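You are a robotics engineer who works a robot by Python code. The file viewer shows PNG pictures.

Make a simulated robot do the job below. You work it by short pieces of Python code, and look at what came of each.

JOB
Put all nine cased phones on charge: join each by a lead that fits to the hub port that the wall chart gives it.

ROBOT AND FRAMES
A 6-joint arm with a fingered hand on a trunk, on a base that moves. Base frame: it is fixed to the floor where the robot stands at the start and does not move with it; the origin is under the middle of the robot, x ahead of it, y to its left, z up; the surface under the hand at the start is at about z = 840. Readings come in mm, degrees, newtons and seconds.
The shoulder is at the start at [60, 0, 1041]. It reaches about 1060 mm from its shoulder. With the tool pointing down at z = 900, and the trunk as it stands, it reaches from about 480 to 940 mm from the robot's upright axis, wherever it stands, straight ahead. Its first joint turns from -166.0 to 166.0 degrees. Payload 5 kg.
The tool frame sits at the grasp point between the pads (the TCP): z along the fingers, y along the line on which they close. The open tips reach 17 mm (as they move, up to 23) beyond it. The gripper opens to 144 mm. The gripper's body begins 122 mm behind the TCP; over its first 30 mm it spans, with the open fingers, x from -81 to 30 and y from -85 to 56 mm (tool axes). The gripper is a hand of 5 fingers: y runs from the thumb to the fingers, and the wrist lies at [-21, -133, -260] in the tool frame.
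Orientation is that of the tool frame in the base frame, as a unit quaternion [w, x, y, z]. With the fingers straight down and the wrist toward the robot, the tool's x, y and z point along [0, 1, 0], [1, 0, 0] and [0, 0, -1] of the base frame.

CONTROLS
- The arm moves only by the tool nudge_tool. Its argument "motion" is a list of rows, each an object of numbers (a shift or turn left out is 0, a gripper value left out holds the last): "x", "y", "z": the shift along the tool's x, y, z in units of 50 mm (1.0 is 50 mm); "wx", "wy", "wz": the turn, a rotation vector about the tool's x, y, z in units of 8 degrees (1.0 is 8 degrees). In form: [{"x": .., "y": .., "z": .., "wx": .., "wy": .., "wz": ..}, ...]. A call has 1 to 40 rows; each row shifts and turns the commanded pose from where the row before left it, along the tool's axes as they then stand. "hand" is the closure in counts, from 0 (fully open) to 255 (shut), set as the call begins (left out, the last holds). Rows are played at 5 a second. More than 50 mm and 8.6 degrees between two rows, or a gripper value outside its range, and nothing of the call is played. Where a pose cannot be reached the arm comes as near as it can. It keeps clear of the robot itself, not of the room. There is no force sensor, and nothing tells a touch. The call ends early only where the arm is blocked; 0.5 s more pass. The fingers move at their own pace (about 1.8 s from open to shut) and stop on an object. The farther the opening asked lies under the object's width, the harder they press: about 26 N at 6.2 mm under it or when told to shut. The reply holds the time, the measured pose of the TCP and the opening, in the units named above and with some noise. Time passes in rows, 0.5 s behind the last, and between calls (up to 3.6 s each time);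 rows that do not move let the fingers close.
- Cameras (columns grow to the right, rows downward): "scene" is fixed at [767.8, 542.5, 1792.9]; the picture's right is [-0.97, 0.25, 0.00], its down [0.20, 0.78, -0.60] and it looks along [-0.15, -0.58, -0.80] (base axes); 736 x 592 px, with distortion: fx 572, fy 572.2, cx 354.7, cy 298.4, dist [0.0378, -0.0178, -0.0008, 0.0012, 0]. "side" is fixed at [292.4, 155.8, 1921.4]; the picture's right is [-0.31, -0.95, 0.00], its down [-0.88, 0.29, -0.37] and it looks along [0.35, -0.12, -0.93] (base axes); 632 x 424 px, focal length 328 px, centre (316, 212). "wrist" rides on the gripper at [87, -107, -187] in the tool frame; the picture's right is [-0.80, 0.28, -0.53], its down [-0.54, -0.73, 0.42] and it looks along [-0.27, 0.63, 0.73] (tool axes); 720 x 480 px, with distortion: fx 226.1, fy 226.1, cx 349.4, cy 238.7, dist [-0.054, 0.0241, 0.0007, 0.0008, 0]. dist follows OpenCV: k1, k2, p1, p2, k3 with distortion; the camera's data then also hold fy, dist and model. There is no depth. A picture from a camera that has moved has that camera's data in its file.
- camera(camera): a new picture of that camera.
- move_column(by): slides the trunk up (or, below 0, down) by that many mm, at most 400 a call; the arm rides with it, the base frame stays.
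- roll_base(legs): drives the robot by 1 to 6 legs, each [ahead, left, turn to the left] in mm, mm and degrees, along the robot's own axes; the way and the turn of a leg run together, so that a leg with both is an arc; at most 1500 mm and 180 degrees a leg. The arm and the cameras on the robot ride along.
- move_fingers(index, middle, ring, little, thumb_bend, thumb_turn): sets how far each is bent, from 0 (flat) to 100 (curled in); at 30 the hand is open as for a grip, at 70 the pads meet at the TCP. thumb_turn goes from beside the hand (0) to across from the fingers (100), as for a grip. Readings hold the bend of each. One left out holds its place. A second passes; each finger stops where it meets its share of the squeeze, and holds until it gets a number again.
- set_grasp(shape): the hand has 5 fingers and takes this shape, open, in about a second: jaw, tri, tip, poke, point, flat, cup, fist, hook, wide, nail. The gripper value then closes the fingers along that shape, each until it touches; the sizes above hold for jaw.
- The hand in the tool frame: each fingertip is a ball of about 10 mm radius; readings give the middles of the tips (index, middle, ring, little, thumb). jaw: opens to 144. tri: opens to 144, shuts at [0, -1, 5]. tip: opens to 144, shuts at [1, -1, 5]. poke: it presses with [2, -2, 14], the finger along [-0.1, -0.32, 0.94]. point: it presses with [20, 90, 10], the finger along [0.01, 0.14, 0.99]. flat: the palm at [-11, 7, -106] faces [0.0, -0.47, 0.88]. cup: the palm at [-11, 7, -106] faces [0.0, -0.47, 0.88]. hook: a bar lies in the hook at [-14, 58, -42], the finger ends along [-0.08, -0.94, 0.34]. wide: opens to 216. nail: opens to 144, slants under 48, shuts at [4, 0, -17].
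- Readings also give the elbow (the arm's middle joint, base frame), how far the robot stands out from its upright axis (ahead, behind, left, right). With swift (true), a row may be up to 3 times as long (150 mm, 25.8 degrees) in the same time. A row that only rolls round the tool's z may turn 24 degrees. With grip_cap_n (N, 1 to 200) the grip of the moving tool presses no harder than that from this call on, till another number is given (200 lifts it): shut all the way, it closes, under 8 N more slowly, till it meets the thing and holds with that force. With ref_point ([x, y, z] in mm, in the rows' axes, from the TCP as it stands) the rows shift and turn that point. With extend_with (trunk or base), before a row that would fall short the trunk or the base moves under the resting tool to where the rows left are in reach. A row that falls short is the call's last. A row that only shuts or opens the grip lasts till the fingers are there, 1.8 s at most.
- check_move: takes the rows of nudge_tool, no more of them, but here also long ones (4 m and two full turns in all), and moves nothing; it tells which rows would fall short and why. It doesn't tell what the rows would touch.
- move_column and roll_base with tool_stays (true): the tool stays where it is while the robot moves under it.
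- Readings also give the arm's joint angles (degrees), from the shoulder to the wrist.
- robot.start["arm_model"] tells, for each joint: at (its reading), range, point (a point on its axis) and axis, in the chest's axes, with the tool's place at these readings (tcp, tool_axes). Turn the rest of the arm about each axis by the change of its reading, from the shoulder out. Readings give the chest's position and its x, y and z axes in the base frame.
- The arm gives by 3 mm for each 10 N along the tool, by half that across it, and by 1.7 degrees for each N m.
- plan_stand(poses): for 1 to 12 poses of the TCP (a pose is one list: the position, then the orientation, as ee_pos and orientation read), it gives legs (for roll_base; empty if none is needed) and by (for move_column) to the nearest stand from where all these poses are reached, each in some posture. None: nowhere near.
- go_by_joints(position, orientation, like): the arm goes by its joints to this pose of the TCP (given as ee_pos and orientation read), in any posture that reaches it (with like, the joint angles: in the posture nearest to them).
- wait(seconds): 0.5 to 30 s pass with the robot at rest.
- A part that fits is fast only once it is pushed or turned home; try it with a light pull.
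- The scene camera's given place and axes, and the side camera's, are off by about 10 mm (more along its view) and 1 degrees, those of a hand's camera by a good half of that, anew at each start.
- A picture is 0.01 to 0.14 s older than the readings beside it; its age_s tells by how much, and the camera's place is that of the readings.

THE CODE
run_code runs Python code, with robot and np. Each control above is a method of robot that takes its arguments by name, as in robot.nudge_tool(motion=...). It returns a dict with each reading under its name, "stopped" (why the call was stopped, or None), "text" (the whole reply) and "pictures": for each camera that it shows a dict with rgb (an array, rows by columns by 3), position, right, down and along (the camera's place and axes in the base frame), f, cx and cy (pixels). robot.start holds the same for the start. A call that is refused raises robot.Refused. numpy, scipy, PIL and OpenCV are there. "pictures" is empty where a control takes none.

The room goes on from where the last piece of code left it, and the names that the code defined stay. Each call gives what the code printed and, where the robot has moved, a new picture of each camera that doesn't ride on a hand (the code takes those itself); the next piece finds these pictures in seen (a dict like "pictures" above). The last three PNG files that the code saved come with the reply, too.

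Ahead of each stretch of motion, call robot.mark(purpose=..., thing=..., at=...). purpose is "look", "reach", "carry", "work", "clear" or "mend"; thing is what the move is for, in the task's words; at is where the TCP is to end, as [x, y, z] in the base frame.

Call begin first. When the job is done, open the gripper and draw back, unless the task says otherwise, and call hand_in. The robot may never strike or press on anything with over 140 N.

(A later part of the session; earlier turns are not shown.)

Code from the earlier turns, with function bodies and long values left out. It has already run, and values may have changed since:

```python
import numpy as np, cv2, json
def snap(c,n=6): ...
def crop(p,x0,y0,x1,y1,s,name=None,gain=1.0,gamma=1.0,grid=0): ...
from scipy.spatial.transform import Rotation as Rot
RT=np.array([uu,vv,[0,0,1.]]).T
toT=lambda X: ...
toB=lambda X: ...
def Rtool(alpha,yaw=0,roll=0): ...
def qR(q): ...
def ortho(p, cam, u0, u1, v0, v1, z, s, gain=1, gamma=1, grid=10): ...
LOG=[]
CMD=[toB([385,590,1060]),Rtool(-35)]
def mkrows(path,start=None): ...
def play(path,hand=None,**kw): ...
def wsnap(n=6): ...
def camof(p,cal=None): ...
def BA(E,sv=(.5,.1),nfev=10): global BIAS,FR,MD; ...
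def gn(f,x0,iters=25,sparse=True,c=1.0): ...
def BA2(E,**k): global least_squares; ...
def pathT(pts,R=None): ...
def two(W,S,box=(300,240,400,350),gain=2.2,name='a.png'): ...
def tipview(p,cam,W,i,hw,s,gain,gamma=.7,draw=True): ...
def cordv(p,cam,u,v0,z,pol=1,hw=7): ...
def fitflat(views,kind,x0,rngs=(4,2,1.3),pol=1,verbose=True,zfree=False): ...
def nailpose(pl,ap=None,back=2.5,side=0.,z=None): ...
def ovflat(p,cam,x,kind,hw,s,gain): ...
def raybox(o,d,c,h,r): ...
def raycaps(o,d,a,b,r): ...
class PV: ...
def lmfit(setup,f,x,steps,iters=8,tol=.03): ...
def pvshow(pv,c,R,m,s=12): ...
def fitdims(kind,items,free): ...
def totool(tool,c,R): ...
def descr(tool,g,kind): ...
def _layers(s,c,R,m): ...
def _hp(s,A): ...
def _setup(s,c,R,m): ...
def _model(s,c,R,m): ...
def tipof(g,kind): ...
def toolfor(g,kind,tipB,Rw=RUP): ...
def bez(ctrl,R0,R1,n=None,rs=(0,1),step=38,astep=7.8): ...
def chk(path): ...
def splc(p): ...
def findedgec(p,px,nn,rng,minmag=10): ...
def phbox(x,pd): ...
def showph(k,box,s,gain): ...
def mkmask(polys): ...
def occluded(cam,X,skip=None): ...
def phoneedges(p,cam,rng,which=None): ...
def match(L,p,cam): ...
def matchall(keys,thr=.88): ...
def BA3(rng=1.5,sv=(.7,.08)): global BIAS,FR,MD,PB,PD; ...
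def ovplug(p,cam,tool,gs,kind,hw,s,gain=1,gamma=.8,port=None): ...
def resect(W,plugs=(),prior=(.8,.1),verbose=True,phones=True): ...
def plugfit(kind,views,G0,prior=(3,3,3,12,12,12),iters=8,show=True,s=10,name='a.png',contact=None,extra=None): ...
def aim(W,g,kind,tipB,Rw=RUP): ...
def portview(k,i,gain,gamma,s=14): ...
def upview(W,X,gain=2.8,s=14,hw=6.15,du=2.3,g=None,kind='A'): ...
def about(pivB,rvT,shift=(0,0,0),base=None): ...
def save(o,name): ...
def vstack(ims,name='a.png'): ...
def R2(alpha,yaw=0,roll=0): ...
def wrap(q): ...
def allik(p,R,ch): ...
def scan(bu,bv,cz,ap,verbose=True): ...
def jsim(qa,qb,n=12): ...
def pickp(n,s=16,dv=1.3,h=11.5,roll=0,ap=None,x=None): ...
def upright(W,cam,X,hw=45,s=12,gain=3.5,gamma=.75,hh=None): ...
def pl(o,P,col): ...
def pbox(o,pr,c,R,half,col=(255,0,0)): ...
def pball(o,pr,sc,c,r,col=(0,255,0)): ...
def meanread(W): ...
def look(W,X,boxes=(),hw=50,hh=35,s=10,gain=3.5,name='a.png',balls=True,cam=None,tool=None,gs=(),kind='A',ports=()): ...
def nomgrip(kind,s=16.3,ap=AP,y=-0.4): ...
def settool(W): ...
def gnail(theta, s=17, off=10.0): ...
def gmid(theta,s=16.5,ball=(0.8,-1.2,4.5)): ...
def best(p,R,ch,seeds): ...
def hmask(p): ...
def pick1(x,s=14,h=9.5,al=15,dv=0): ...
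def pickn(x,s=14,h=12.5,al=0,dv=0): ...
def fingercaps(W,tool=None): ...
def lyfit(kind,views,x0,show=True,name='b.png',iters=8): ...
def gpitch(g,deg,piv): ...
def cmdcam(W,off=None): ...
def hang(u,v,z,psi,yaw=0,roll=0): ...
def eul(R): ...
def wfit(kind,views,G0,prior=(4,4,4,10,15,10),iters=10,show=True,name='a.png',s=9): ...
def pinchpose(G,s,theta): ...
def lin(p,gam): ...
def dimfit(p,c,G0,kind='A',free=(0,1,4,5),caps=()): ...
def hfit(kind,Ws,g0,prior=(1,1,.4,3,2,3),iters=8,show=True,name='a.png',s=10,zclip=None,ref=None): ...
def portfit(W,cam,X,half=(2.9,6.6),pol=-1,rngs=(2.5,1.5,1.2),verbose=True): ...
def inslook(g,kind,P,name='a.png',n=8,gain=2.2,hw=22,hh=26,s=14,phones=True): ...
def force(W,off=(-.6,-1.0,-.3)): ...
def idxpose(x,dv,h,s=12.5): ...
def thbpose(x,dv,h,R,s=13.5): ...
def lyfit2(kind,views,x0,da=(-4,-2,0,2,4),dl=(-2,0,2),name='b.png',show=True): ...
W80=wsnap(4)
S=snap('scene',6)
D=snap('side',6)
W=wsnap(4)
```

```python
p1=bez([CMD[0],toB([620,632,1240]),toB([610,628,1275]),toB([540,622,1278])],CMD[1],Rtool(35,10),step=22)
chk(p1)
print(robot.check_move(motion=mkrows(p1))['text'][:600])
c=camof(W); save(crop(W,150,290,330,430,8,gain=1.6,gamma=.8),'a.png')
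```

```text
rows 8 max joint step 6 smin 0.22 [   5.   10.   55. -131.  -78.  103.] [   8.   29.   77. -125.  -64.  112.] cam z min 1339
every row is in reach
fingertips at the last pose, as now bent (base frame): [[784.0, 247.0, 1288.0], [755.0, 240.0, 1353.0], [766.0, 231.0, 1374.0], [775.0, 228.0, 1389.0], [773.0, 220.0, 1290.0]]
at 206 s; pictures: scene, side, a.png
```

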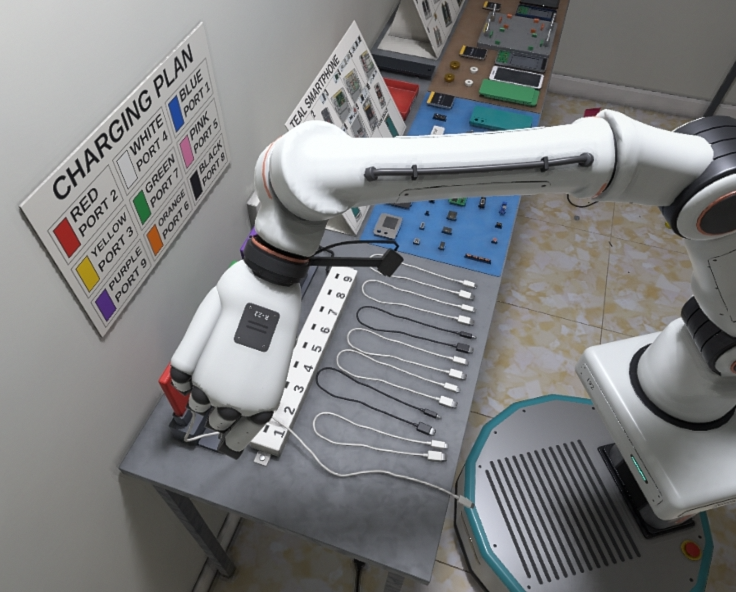

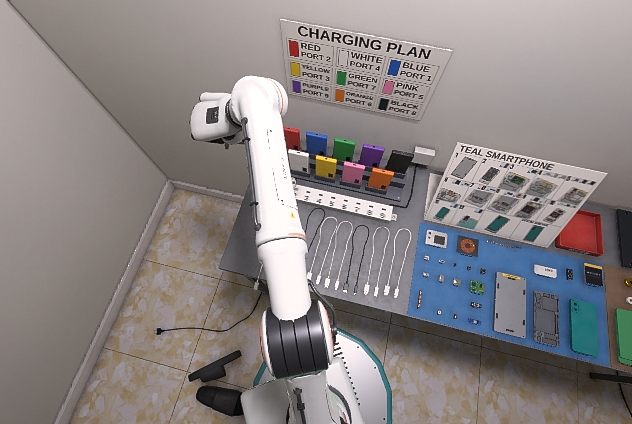

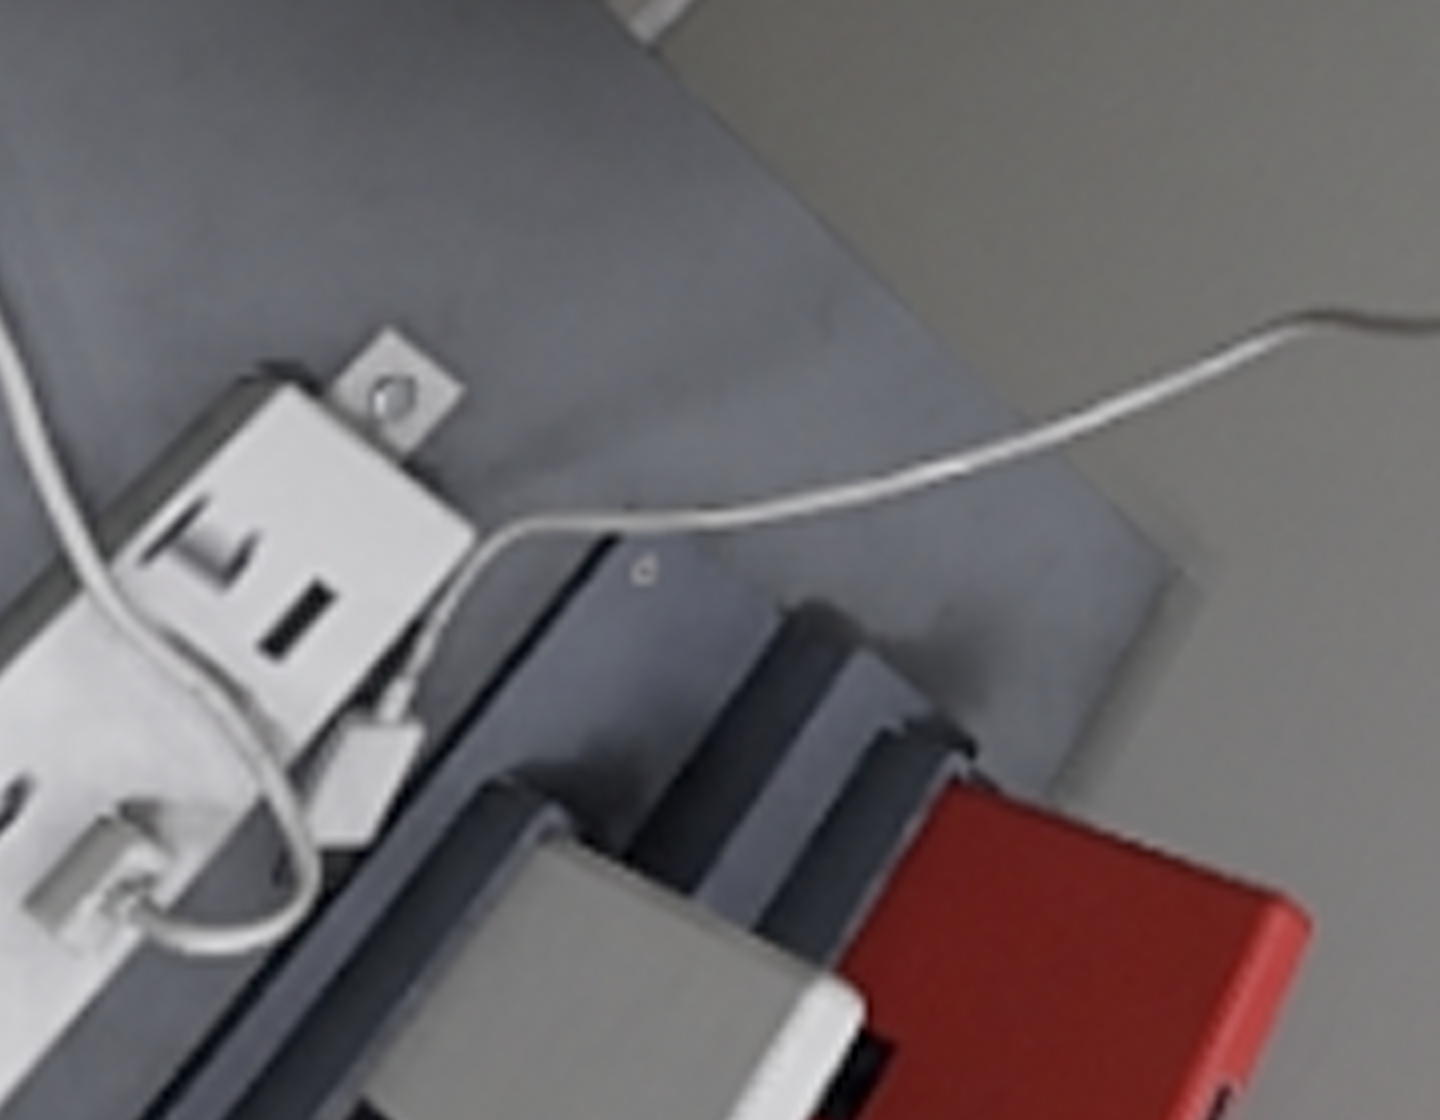

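```python
robot.mark(purpose='mend',thing='lead 1',at=toB([610,622,1262]).tolist())
p1=bez([CMD[0],toB([612,632,1225]),toB([610,622,1262])],CMD[1],Rtool(33,10),step=16)
r=play(p1+[p1[-1]])
W=wsnap(4); save(crop(W,100,200,420,480,4,gain=1.6,gamma=.8),'a.png')
```

```text
t 207.4 T [ 609.632  621.31  1260.5  ] alpha 32.2 y [-0.177  0.984  0.003] w 8.9 stop None q [8.7, 23.3, 0.0, 60.8, -126.7, -70.8, 104.8] chest [50.8, 202.6, 1100.2]
   n 7 cmd [ 610.  622. 1262.] meas-cmd [-0.368 -0.69  -1.5  ] rot [0.093 0.36  0.221] tips [5.0, 13.8, -16.8] [3.4, -14.8, -18.5]
at 208 s; pictures: scene, side, a.png
```

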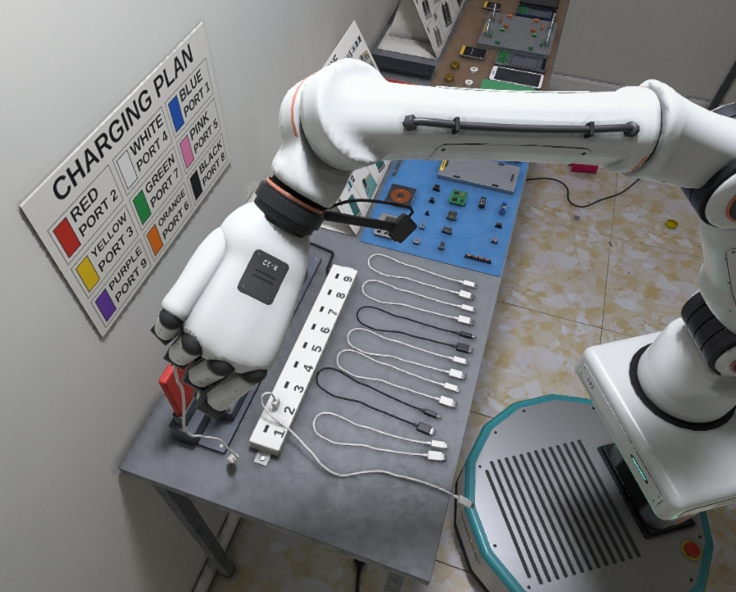

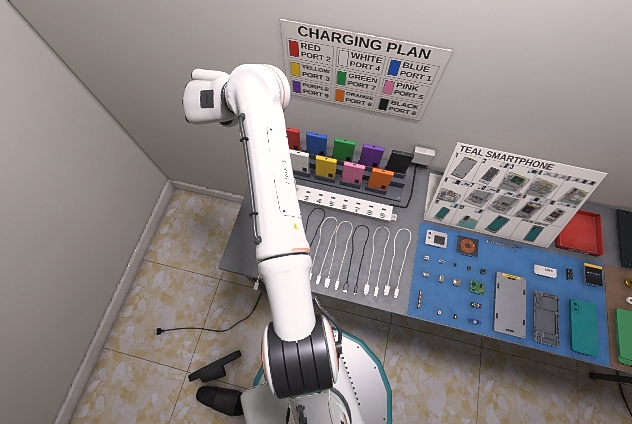

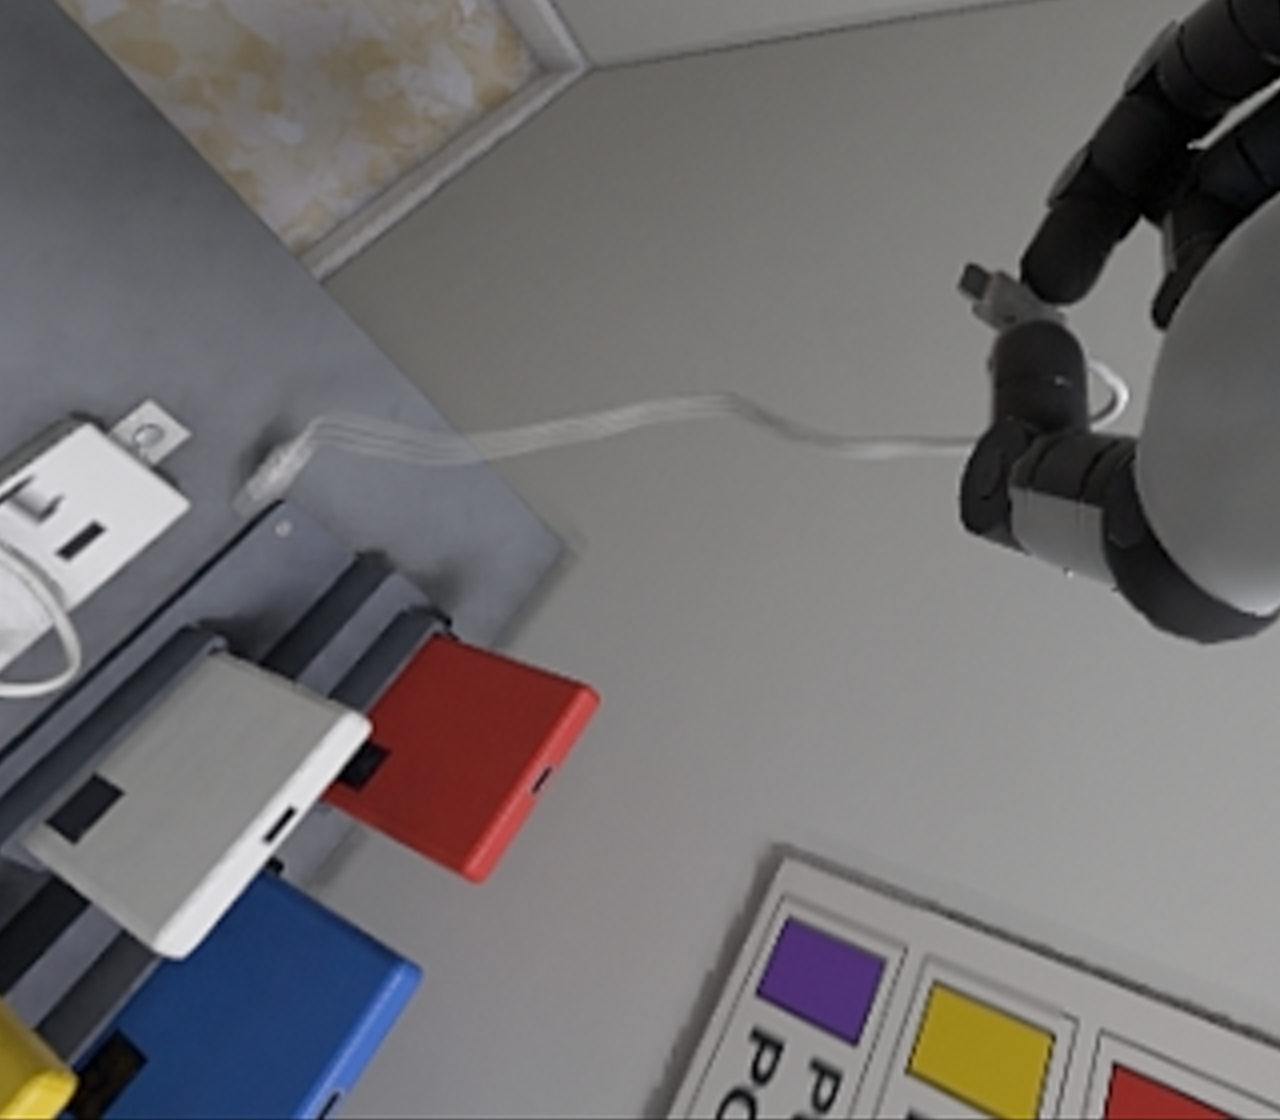

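```python
robot.mark(purpose='mend',thing='lead 1',at=toB([325,625,1282]).tolist())
p1=bez([CMD[0],toB([590,632,1288]),toB([400,630,1286]),toB([325,625,1282])],CMD[1],Rtool(20,0),n=14,step=40)
chk(p1)
r=play(p1+[p1[-1]])
S=snap('scene',3);W=wsnap(2); save(crop(W,0,100,420,480,3,gain=1.6,gamma=.8),'a.png'); save(crop(S,250,330,550,592,4),'b.png')
```

```text
rows 14 max joint step 4 smin 0.24 [ -11.  -11.   61. -145.  -72.  107.] [   8.   23.   95. -128.  -67.  141.] cam z min 1377
t 212.5 T [ 325.641  624.396 1280.8  ] alpha 19.9 y [ 0.003  1.    -0.004] w 8.9 stop None q [-10.7, -10.4, 0.0, 95.0, -144.6, -67.5, 141.1] chest [49.6, 203.9, 1101.2]
   n 15 cmd [ 325.  625. 1282.] meas-cmd [ 0.641 -0.604 -1.2  ] rot [-0.223  0.105 -0.193] tips [5.0, 13.8, -16.8] [3.4, -14.8, -18.5]
at 214 s; pictures: scene, side, a.png, b.png
```

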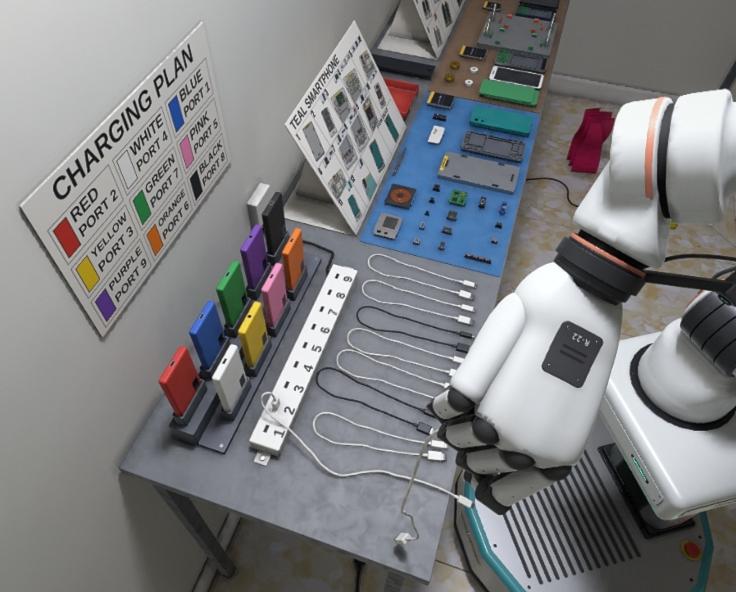

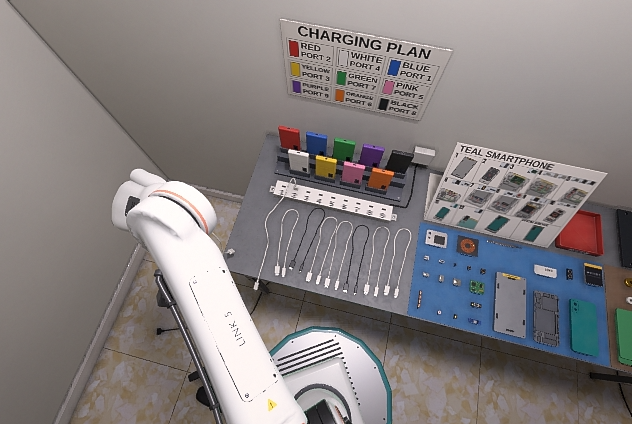

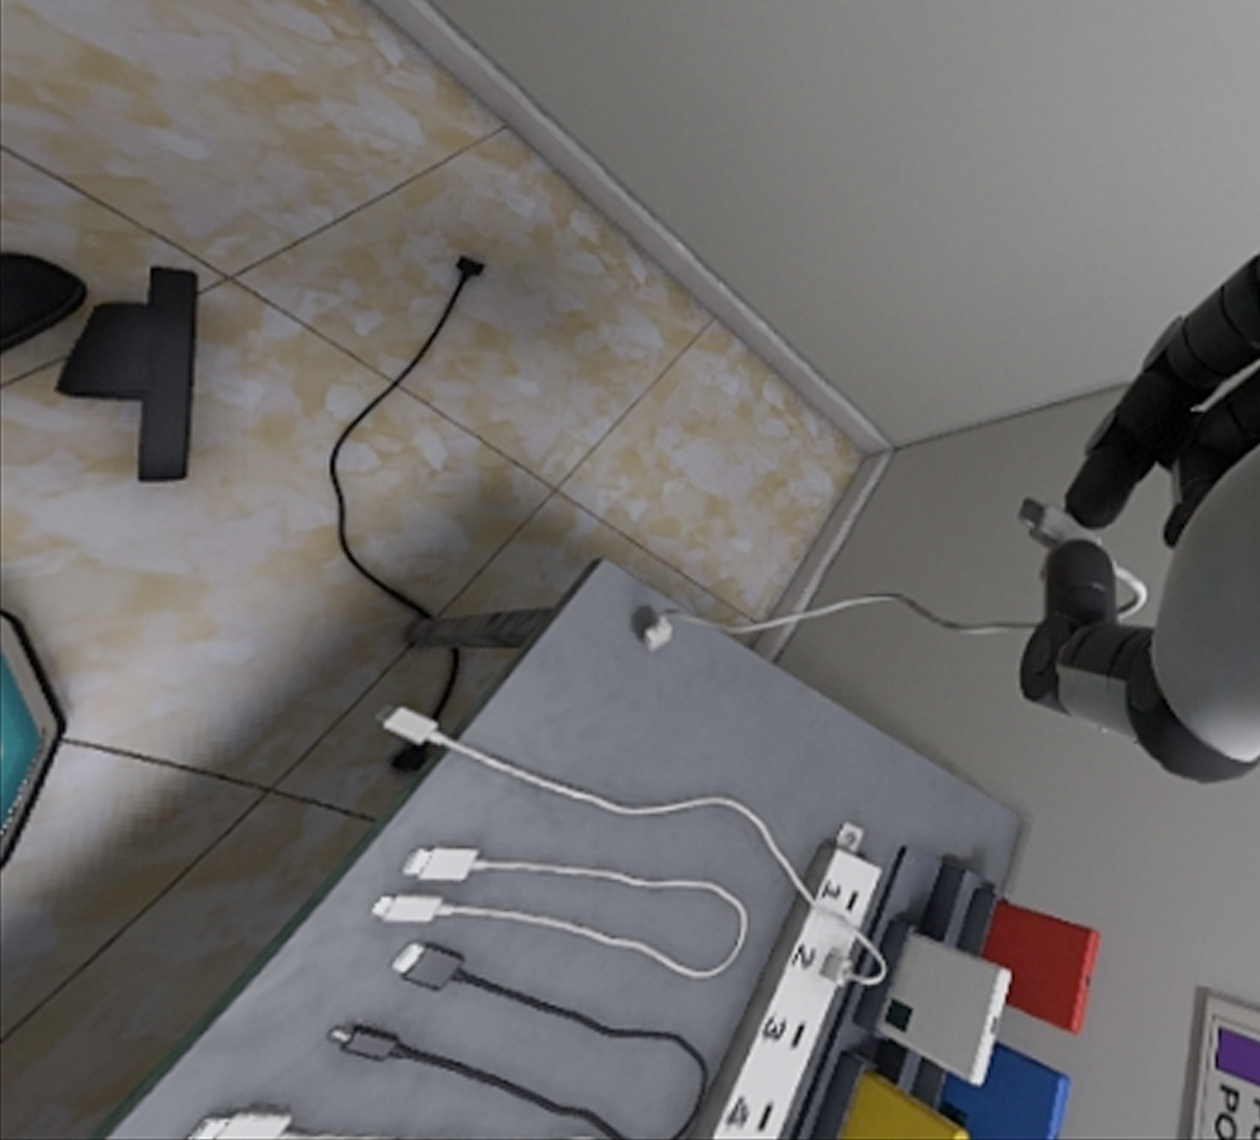

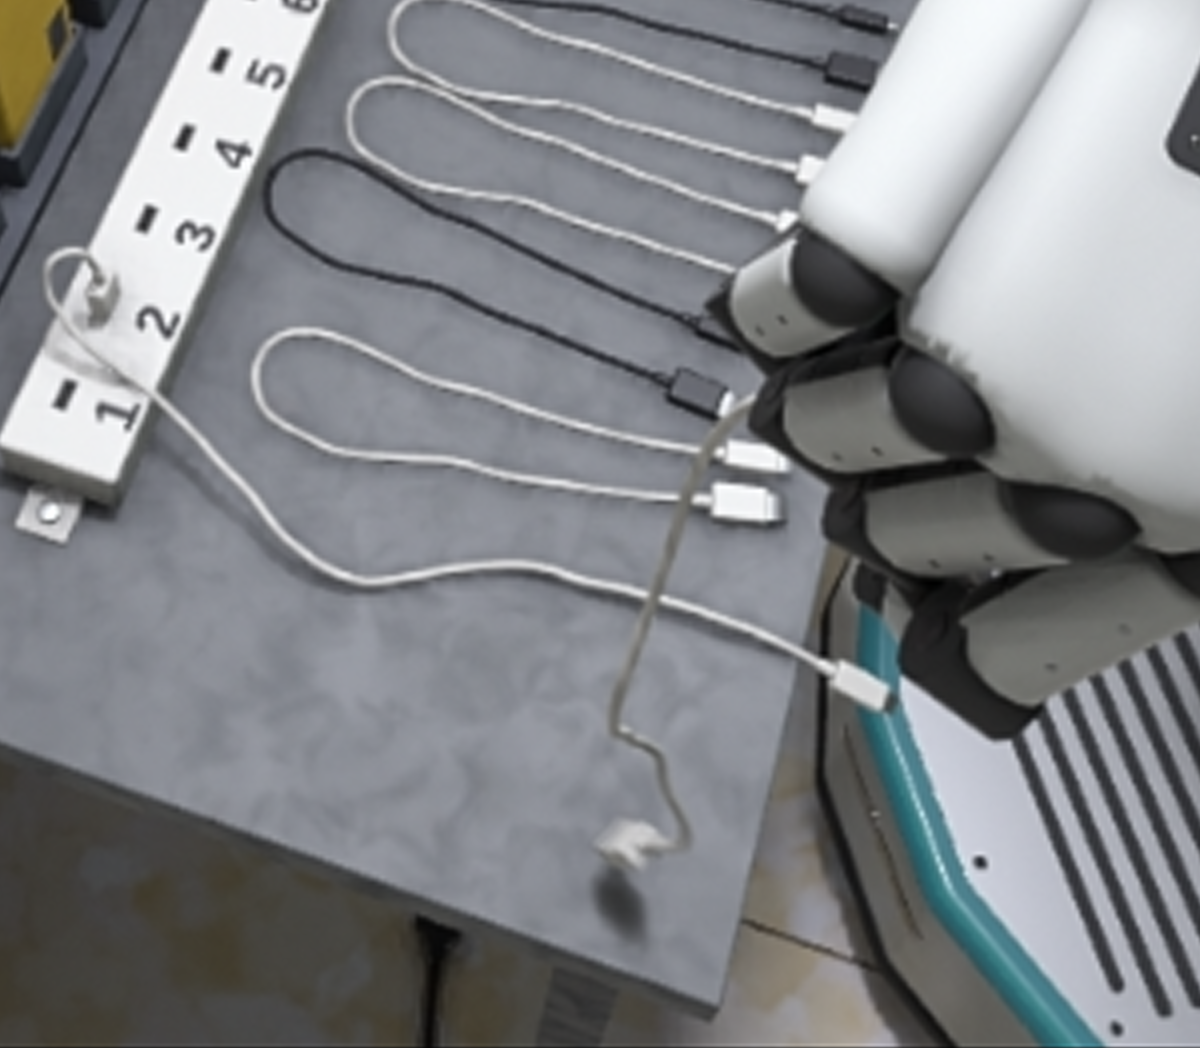

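```python
S=snap('scene',1);W=wsnap(1)
a=crop(W,195,285,255,335,14,gain=1.6,gamma=.8,grid=10); b=crop(S,380,505,440,565,12,grid=10)
save(np.hstack([np.pad(a,((0,20),(0,0),(0,0))),b]),'a.png')
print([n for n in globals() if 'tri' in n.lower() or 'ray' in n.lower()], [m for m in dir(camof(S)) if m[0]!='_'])
```

```text
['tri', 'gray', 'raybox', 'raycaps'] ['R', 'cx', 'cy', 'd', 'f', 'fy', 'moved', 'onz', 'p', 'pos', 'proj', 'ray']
at 215 s; pictures: a.png
```

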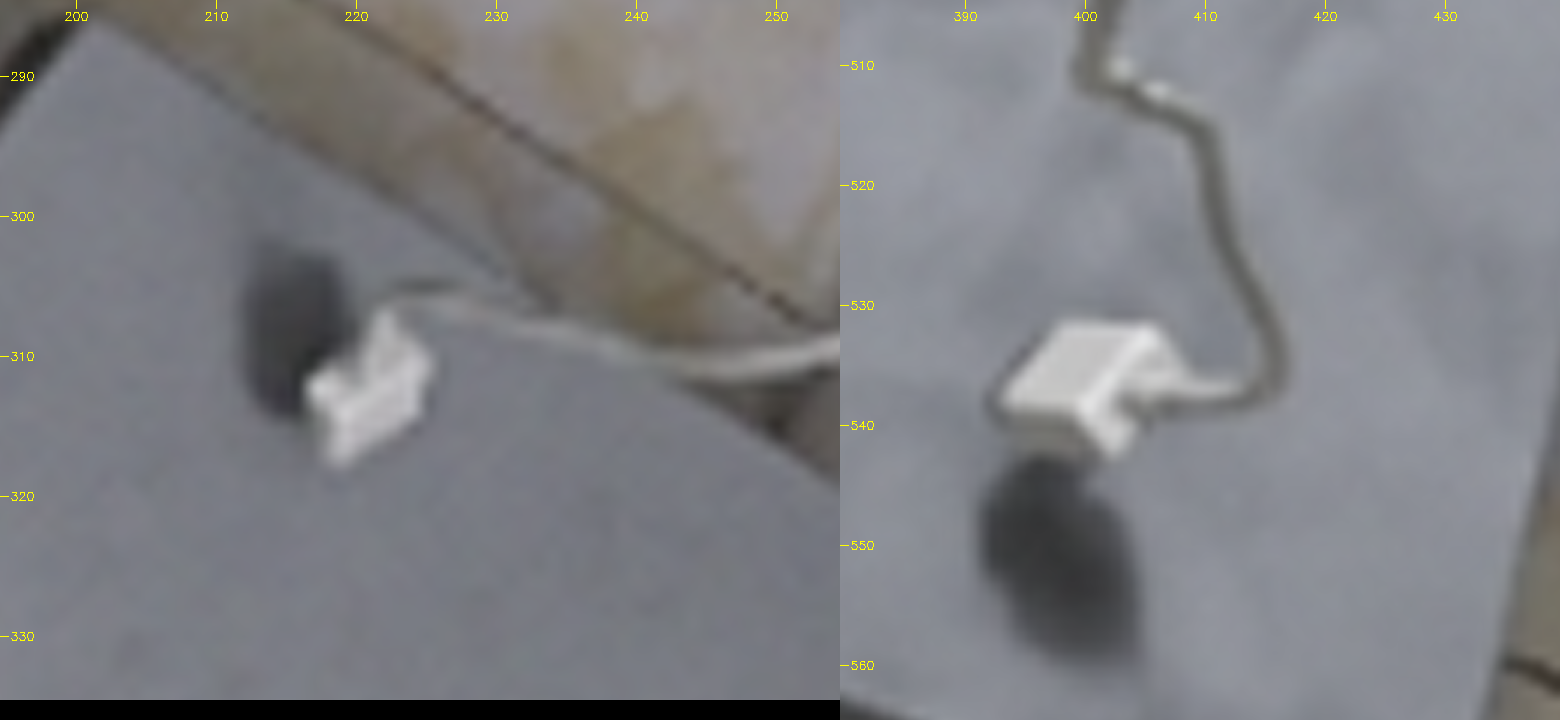

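```python
cs,cw=camof(S),camof(W)
def tri2(obs):
    A=np.zeros((3,3)); b=np.zeros(3)
    for c,uv in obs:
        d=np.array(c.ray(np.array(uv,float))).ravel(); d/=np.linalg.norm(d); M=np.eye(3)-np.outer(d,d); A+=M; b+=M@c.pos
    X=np.linalg.solve(A,b); return toT(X),[np.round(np.ravel(c.proj(X))-uv,1) for c,uv in obs]
print(tri2([(cs,(402.5,537)),(cw,(221.5,311))]))
print(tri2([(cs,(415,536)),(cw,(224,305.5))]))
print(tri2([(cs,(409,514)),(cw,(246,310.5))]))
print(toT(cs.onz(np.array([397.,551]),841)),toT(cw.onz(np.array([215.5,308]),841)))
```

```text
(array([364.21 , 617.48 , 890.968]), [array([-0. , -0.1]), array([-0., -0.])])
(array([347.88 , 620.934, 930.339]), [array([-0.2, -0.3]), array([-0.1, -0.2])])
(array([ 363.52 ,  617.163, 1001.854]), [array([0.2, 0.3]), array([0.1, 0.2])])
[366.626 626.545 841.   ] [366.025 626.163 841.   ]
at 215 s; pictures: none, as the robot has not moved
```

```python
def spline(pts,R0,R1,step=30,rs=(0,1),ease=(1,1),astep=7.8):
    """smooth path through base-frame points, first point = start"""
    from scipy.interpolate import CubicSpline,PchipInterpolator
    P=np.array(pts,float); d=np.r_[0,np.cumsum(np.linalg.norm(np.diff(P,axis=0),axis=1)**.7)]
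    cs_=CubicSpline(d,P,bc_type='natural'); tt=np.linspace(0,d[-1],400); Q=cs_(tt); L=np.r_[0,np.cumsum(np.linalg.norm(np.diff(Q,axis=0),axis=1))]
    rv=Rot.from_matrix(R0.T@R1).as_rotvec()
    for n in range(2,41):
        t=np.arange(n+1)/n; m0,m1=1-.55*ease[0],1-.6*ease[1]
        s=(t**3-2*t*t+t)*m0+(-2*t**3+3*t*t)+(t**3-t*t)*m1
        X=np.array([np.interp(s*L[-1],L,Q[:,k]) for k in range(3)]).T
        w=np.clip((s-rs[0])/(rs[1]-rs[0]),0,1); w=.7*w+.3*(3*w*w-2*w**3)
        if np.linalg.norm(np.diff(X,axis=0),axis=1).max()<=step and np.diff(w).max()*np.degrees(np.linalg.norm(rv))<=astep: break
    return [(x,R0@Rot.from_rotvec(rv*k).as_matrix()) for x,k in zip(X[1:],w[1:])]
def spT(pts,R1=None,**k): return spline([CMD[0]]+[toB(p) for p in pts],CMD[1],CMD[1] if R1 is None else R1,**k)
p1=spT([[322,623,1264],[350,621,1256],[410,620,1247],[475,620,1212]],Rtool(18,0),step=18)
for p,R in p1: print(toT(p).round())
chk(p1)
robot.mark(purpose='mend',thing='lead 1',at=p1[-1][0].tolist())
r=play(p1)
S=snap('scene',3);W=wsnap(2); save(crop(W,0,100,420,480,3,gain=1.6,gamma=.8),'a.png'); save(crop(S,250,330,550,592,4),'b.png')
```

```text
[ 322.  624. 1275.]
[ 322.  623. 1265.]
[ 331.  622. 1258.]
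[ 345.  621. 1256.]
[ 361.  621. 1255.]
[ 377.  620. 1254.]
[ 394.  620. 1251.]
[ 410.  620. 1247.]
[ 425.  620. 1241.]
[ 439.  620. 1234.]
[ 451.  620. 1227.]
[ 461.  620. 1221.]
[ 469.  620. 1216.]
[ 475.  620. 1212.]
   rows 14 max joint step 2 smin 0.33 [ -11.  -12.   84. -145.  -67.  124.] [   2.    8.   99. -134.  -64.  141.] cam z min 1363
t 217.8 T [ 476.742  619.452 1211.4  ] alpha 18.1 y [0.003 1.    0.002] w 8.1 stop None q [2.2, 8.5, 0.0, 84.2, -134.0, -65.9, 123.3] chest [49.1, 203.4, 1102.2]
   n 14 cmd [ 475.  620. 1212.] meas-cmd [ 1.742 -0.548 -0.6  ] rot [ 0.087 -0.093 -0.152] tips [5.1, 13.5, -17.0] [3.4, -14.8, -18.5]
at 219 s; pictures: scene, side, a.png, b.png
```

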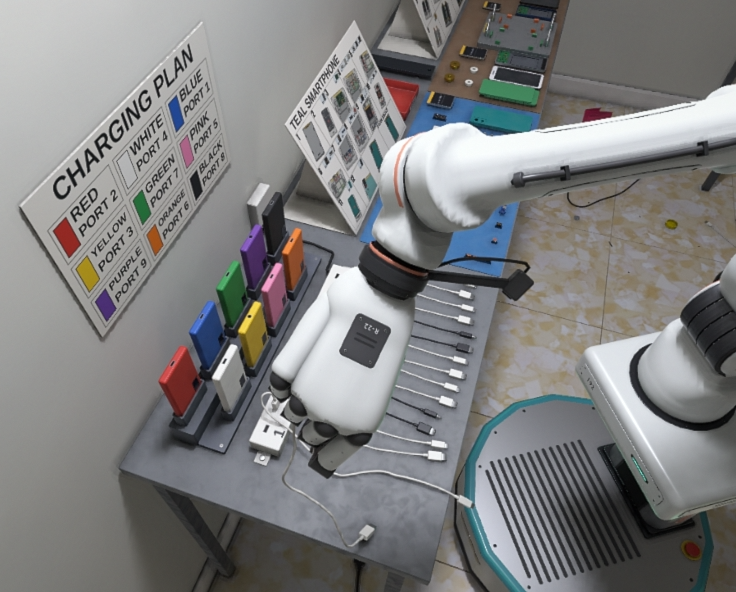

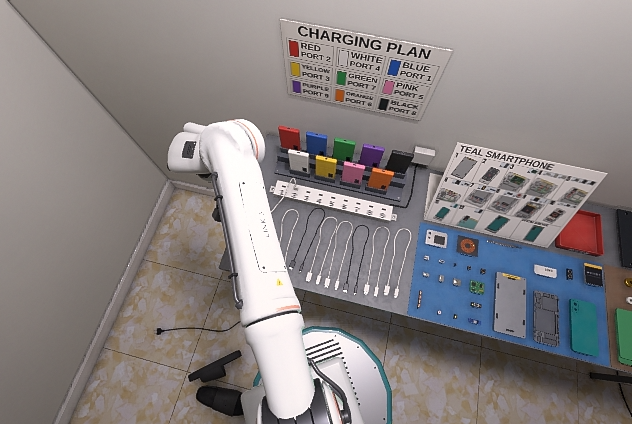

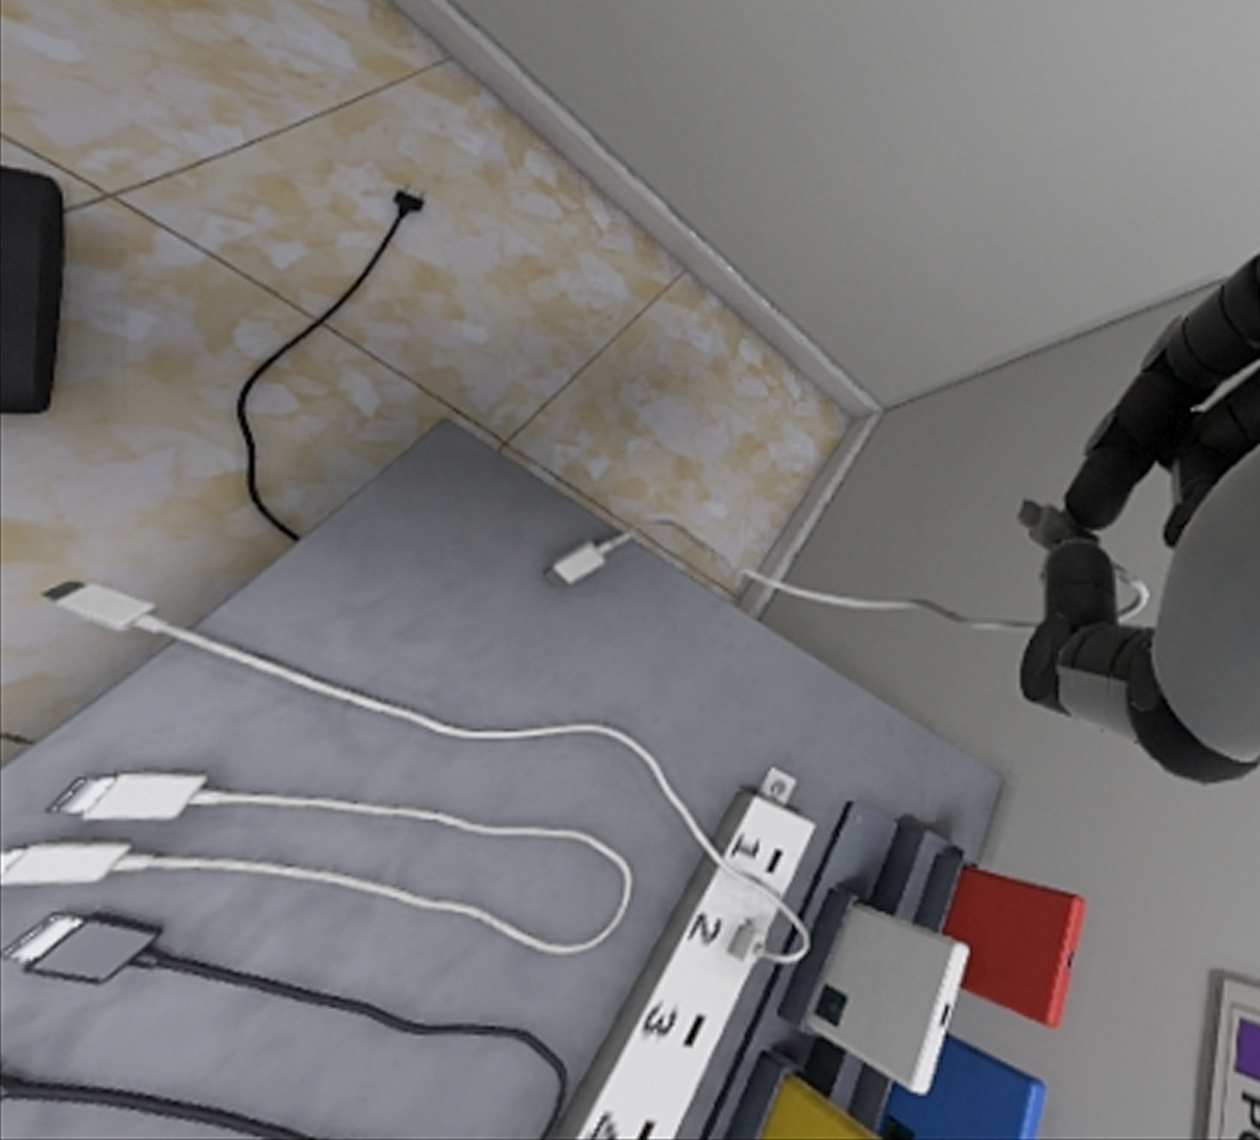

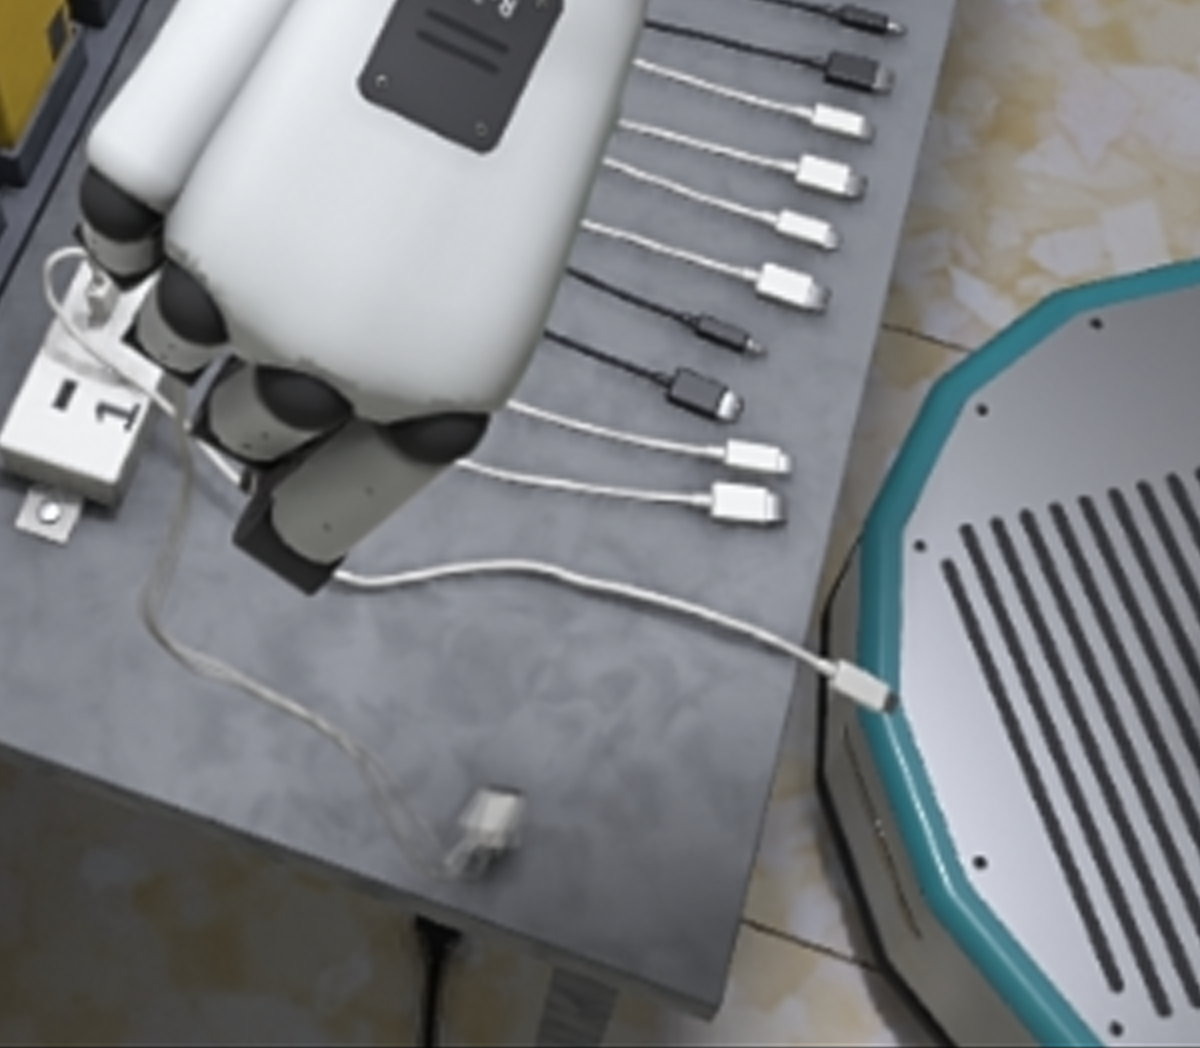

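```python
p1=spT([[550,588,1212],[615,578,1192]],Rtool(22,0),step=25)
chk(p1)
robot.mark(purpose='mend',thing='lead 1',at=p1[-1][0].tolist())
r=play(p1)
S=snap('scene',3);W=wsnap(2); save(crop(W,0,100,420,480,3,gain=1.6,gamma=.8),'a.png'); save(ortho(S,camof(S),280,800,440,680,843,3,grid=20),'b.png')
```

```text
rows 8 max joint step 3 smin 0.27 [   3.    9.   66. -133.  -70.  114.] [  12.   25.   83. -129.  -67.  123.] cam z min 1333
t 222.2 T [ 616.252  577.003 1191.4  ] alpha 22.0 y [-0.002  1.    -0.   ] w 8.3 stop None q [11.7, 25.0, 0.0, 65.5, -128.9, -70.5, 114.2] chest [49.5, 203.1, 1102.2]
   n 8 cmd [ 615.  578. 1192.] meas-cmd [ 1.252 -0.997 -0.6  ] rot [-0.02   0.006  0.112] tips [5.1, 13.5, -17.0] [3.4, -14.8, -18.5]
at 223 s; pictures: scene, side, a.png, b.png
```

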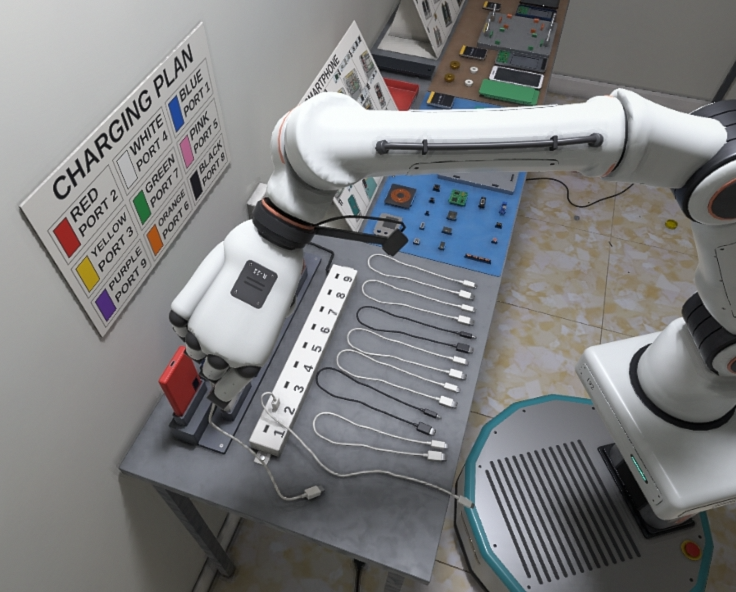

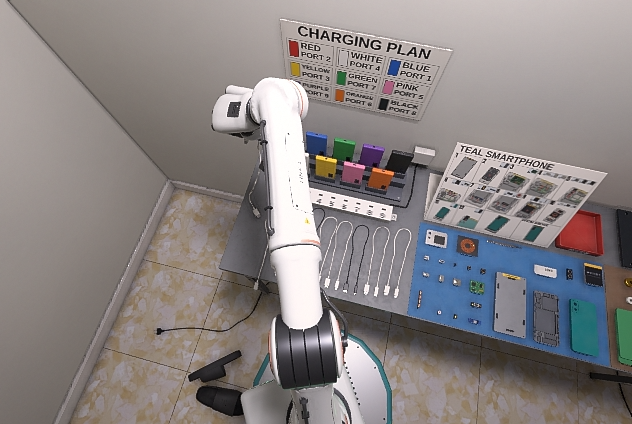

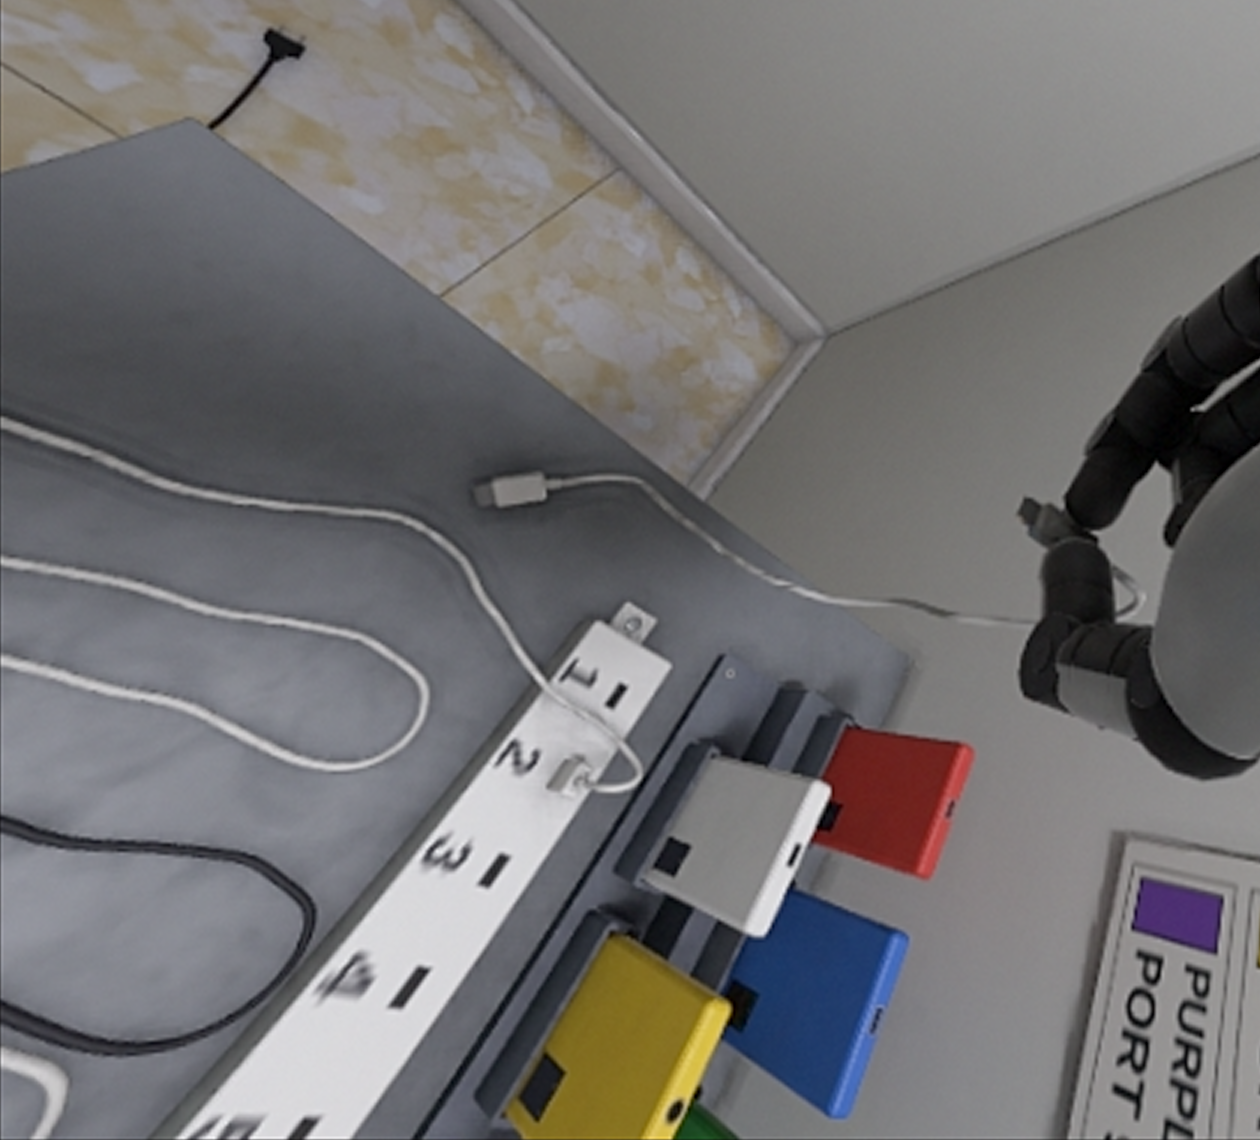

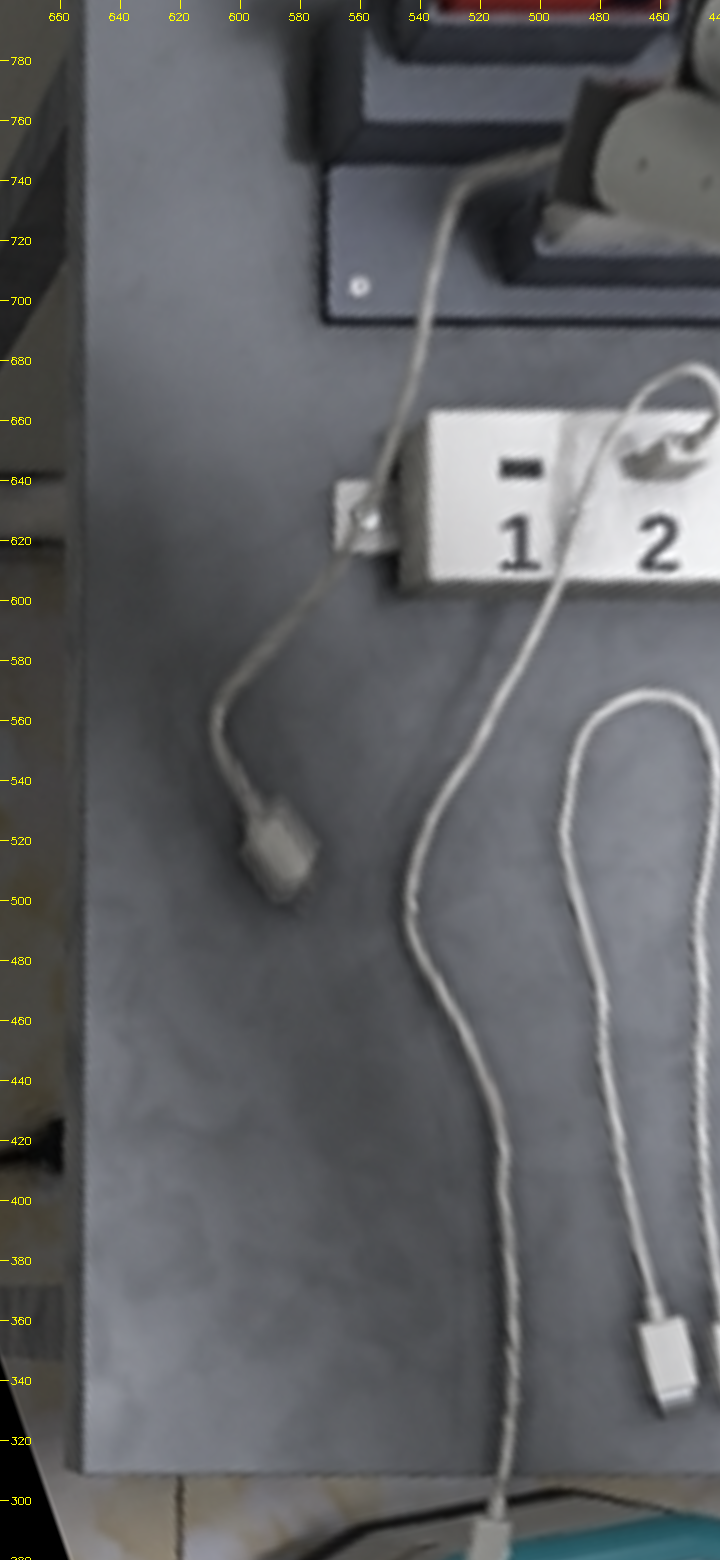

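```python
pe,Re=pickn([470,620,0],15,h=11.8); print(toT(pe))
p1=spT([[650,592,1130],[660,608,1050],[610,618,955],[525,620,875],toT(pe)+[8,0,10],toT(pe)],Re,step=30,rs=(0,.8))
chk(p1)
robot.mark(purpose='mend',thing='lead 1',at=pe.tolist())
r=play(p1)
S=snap('scene',3);W=wsnap(2); save(crop(W,100,100,520,480,3,gain=1.6,gamma=.8),'a.png'); save(ortho(S,camof(S),280,800,440,680,843,3,grid=20),'b.png')
```

```text
[477.7 621.5 835.8]
   rows 20 max joint step 4 smin 0.22 [   6.   26.   54. -129.  -72.   89.] [  12.   45.   95. -113.  -49.  115.] cam z min 1023
t 227.5 T [478.714 621.561 836.3  ] alpha 0.1 y [-0.     1.    -0.001] w 7.0 stop None q [6.3, 38.9, 0.0, 94.5, -113.6, -48.5, 89.2] chest [49.4, 203.3, 1102.4]
   n 20 cmd [477.7 621.5 835.8] meas-cmd [1.014 0.061 0.5  ] rot [-0.077 -0.142  0.006] tips [4.3, 13.3, -16.3] [3.4, -13.5, -18.1]
at 228 s; pictures: scene, side, a.png, b.png
```

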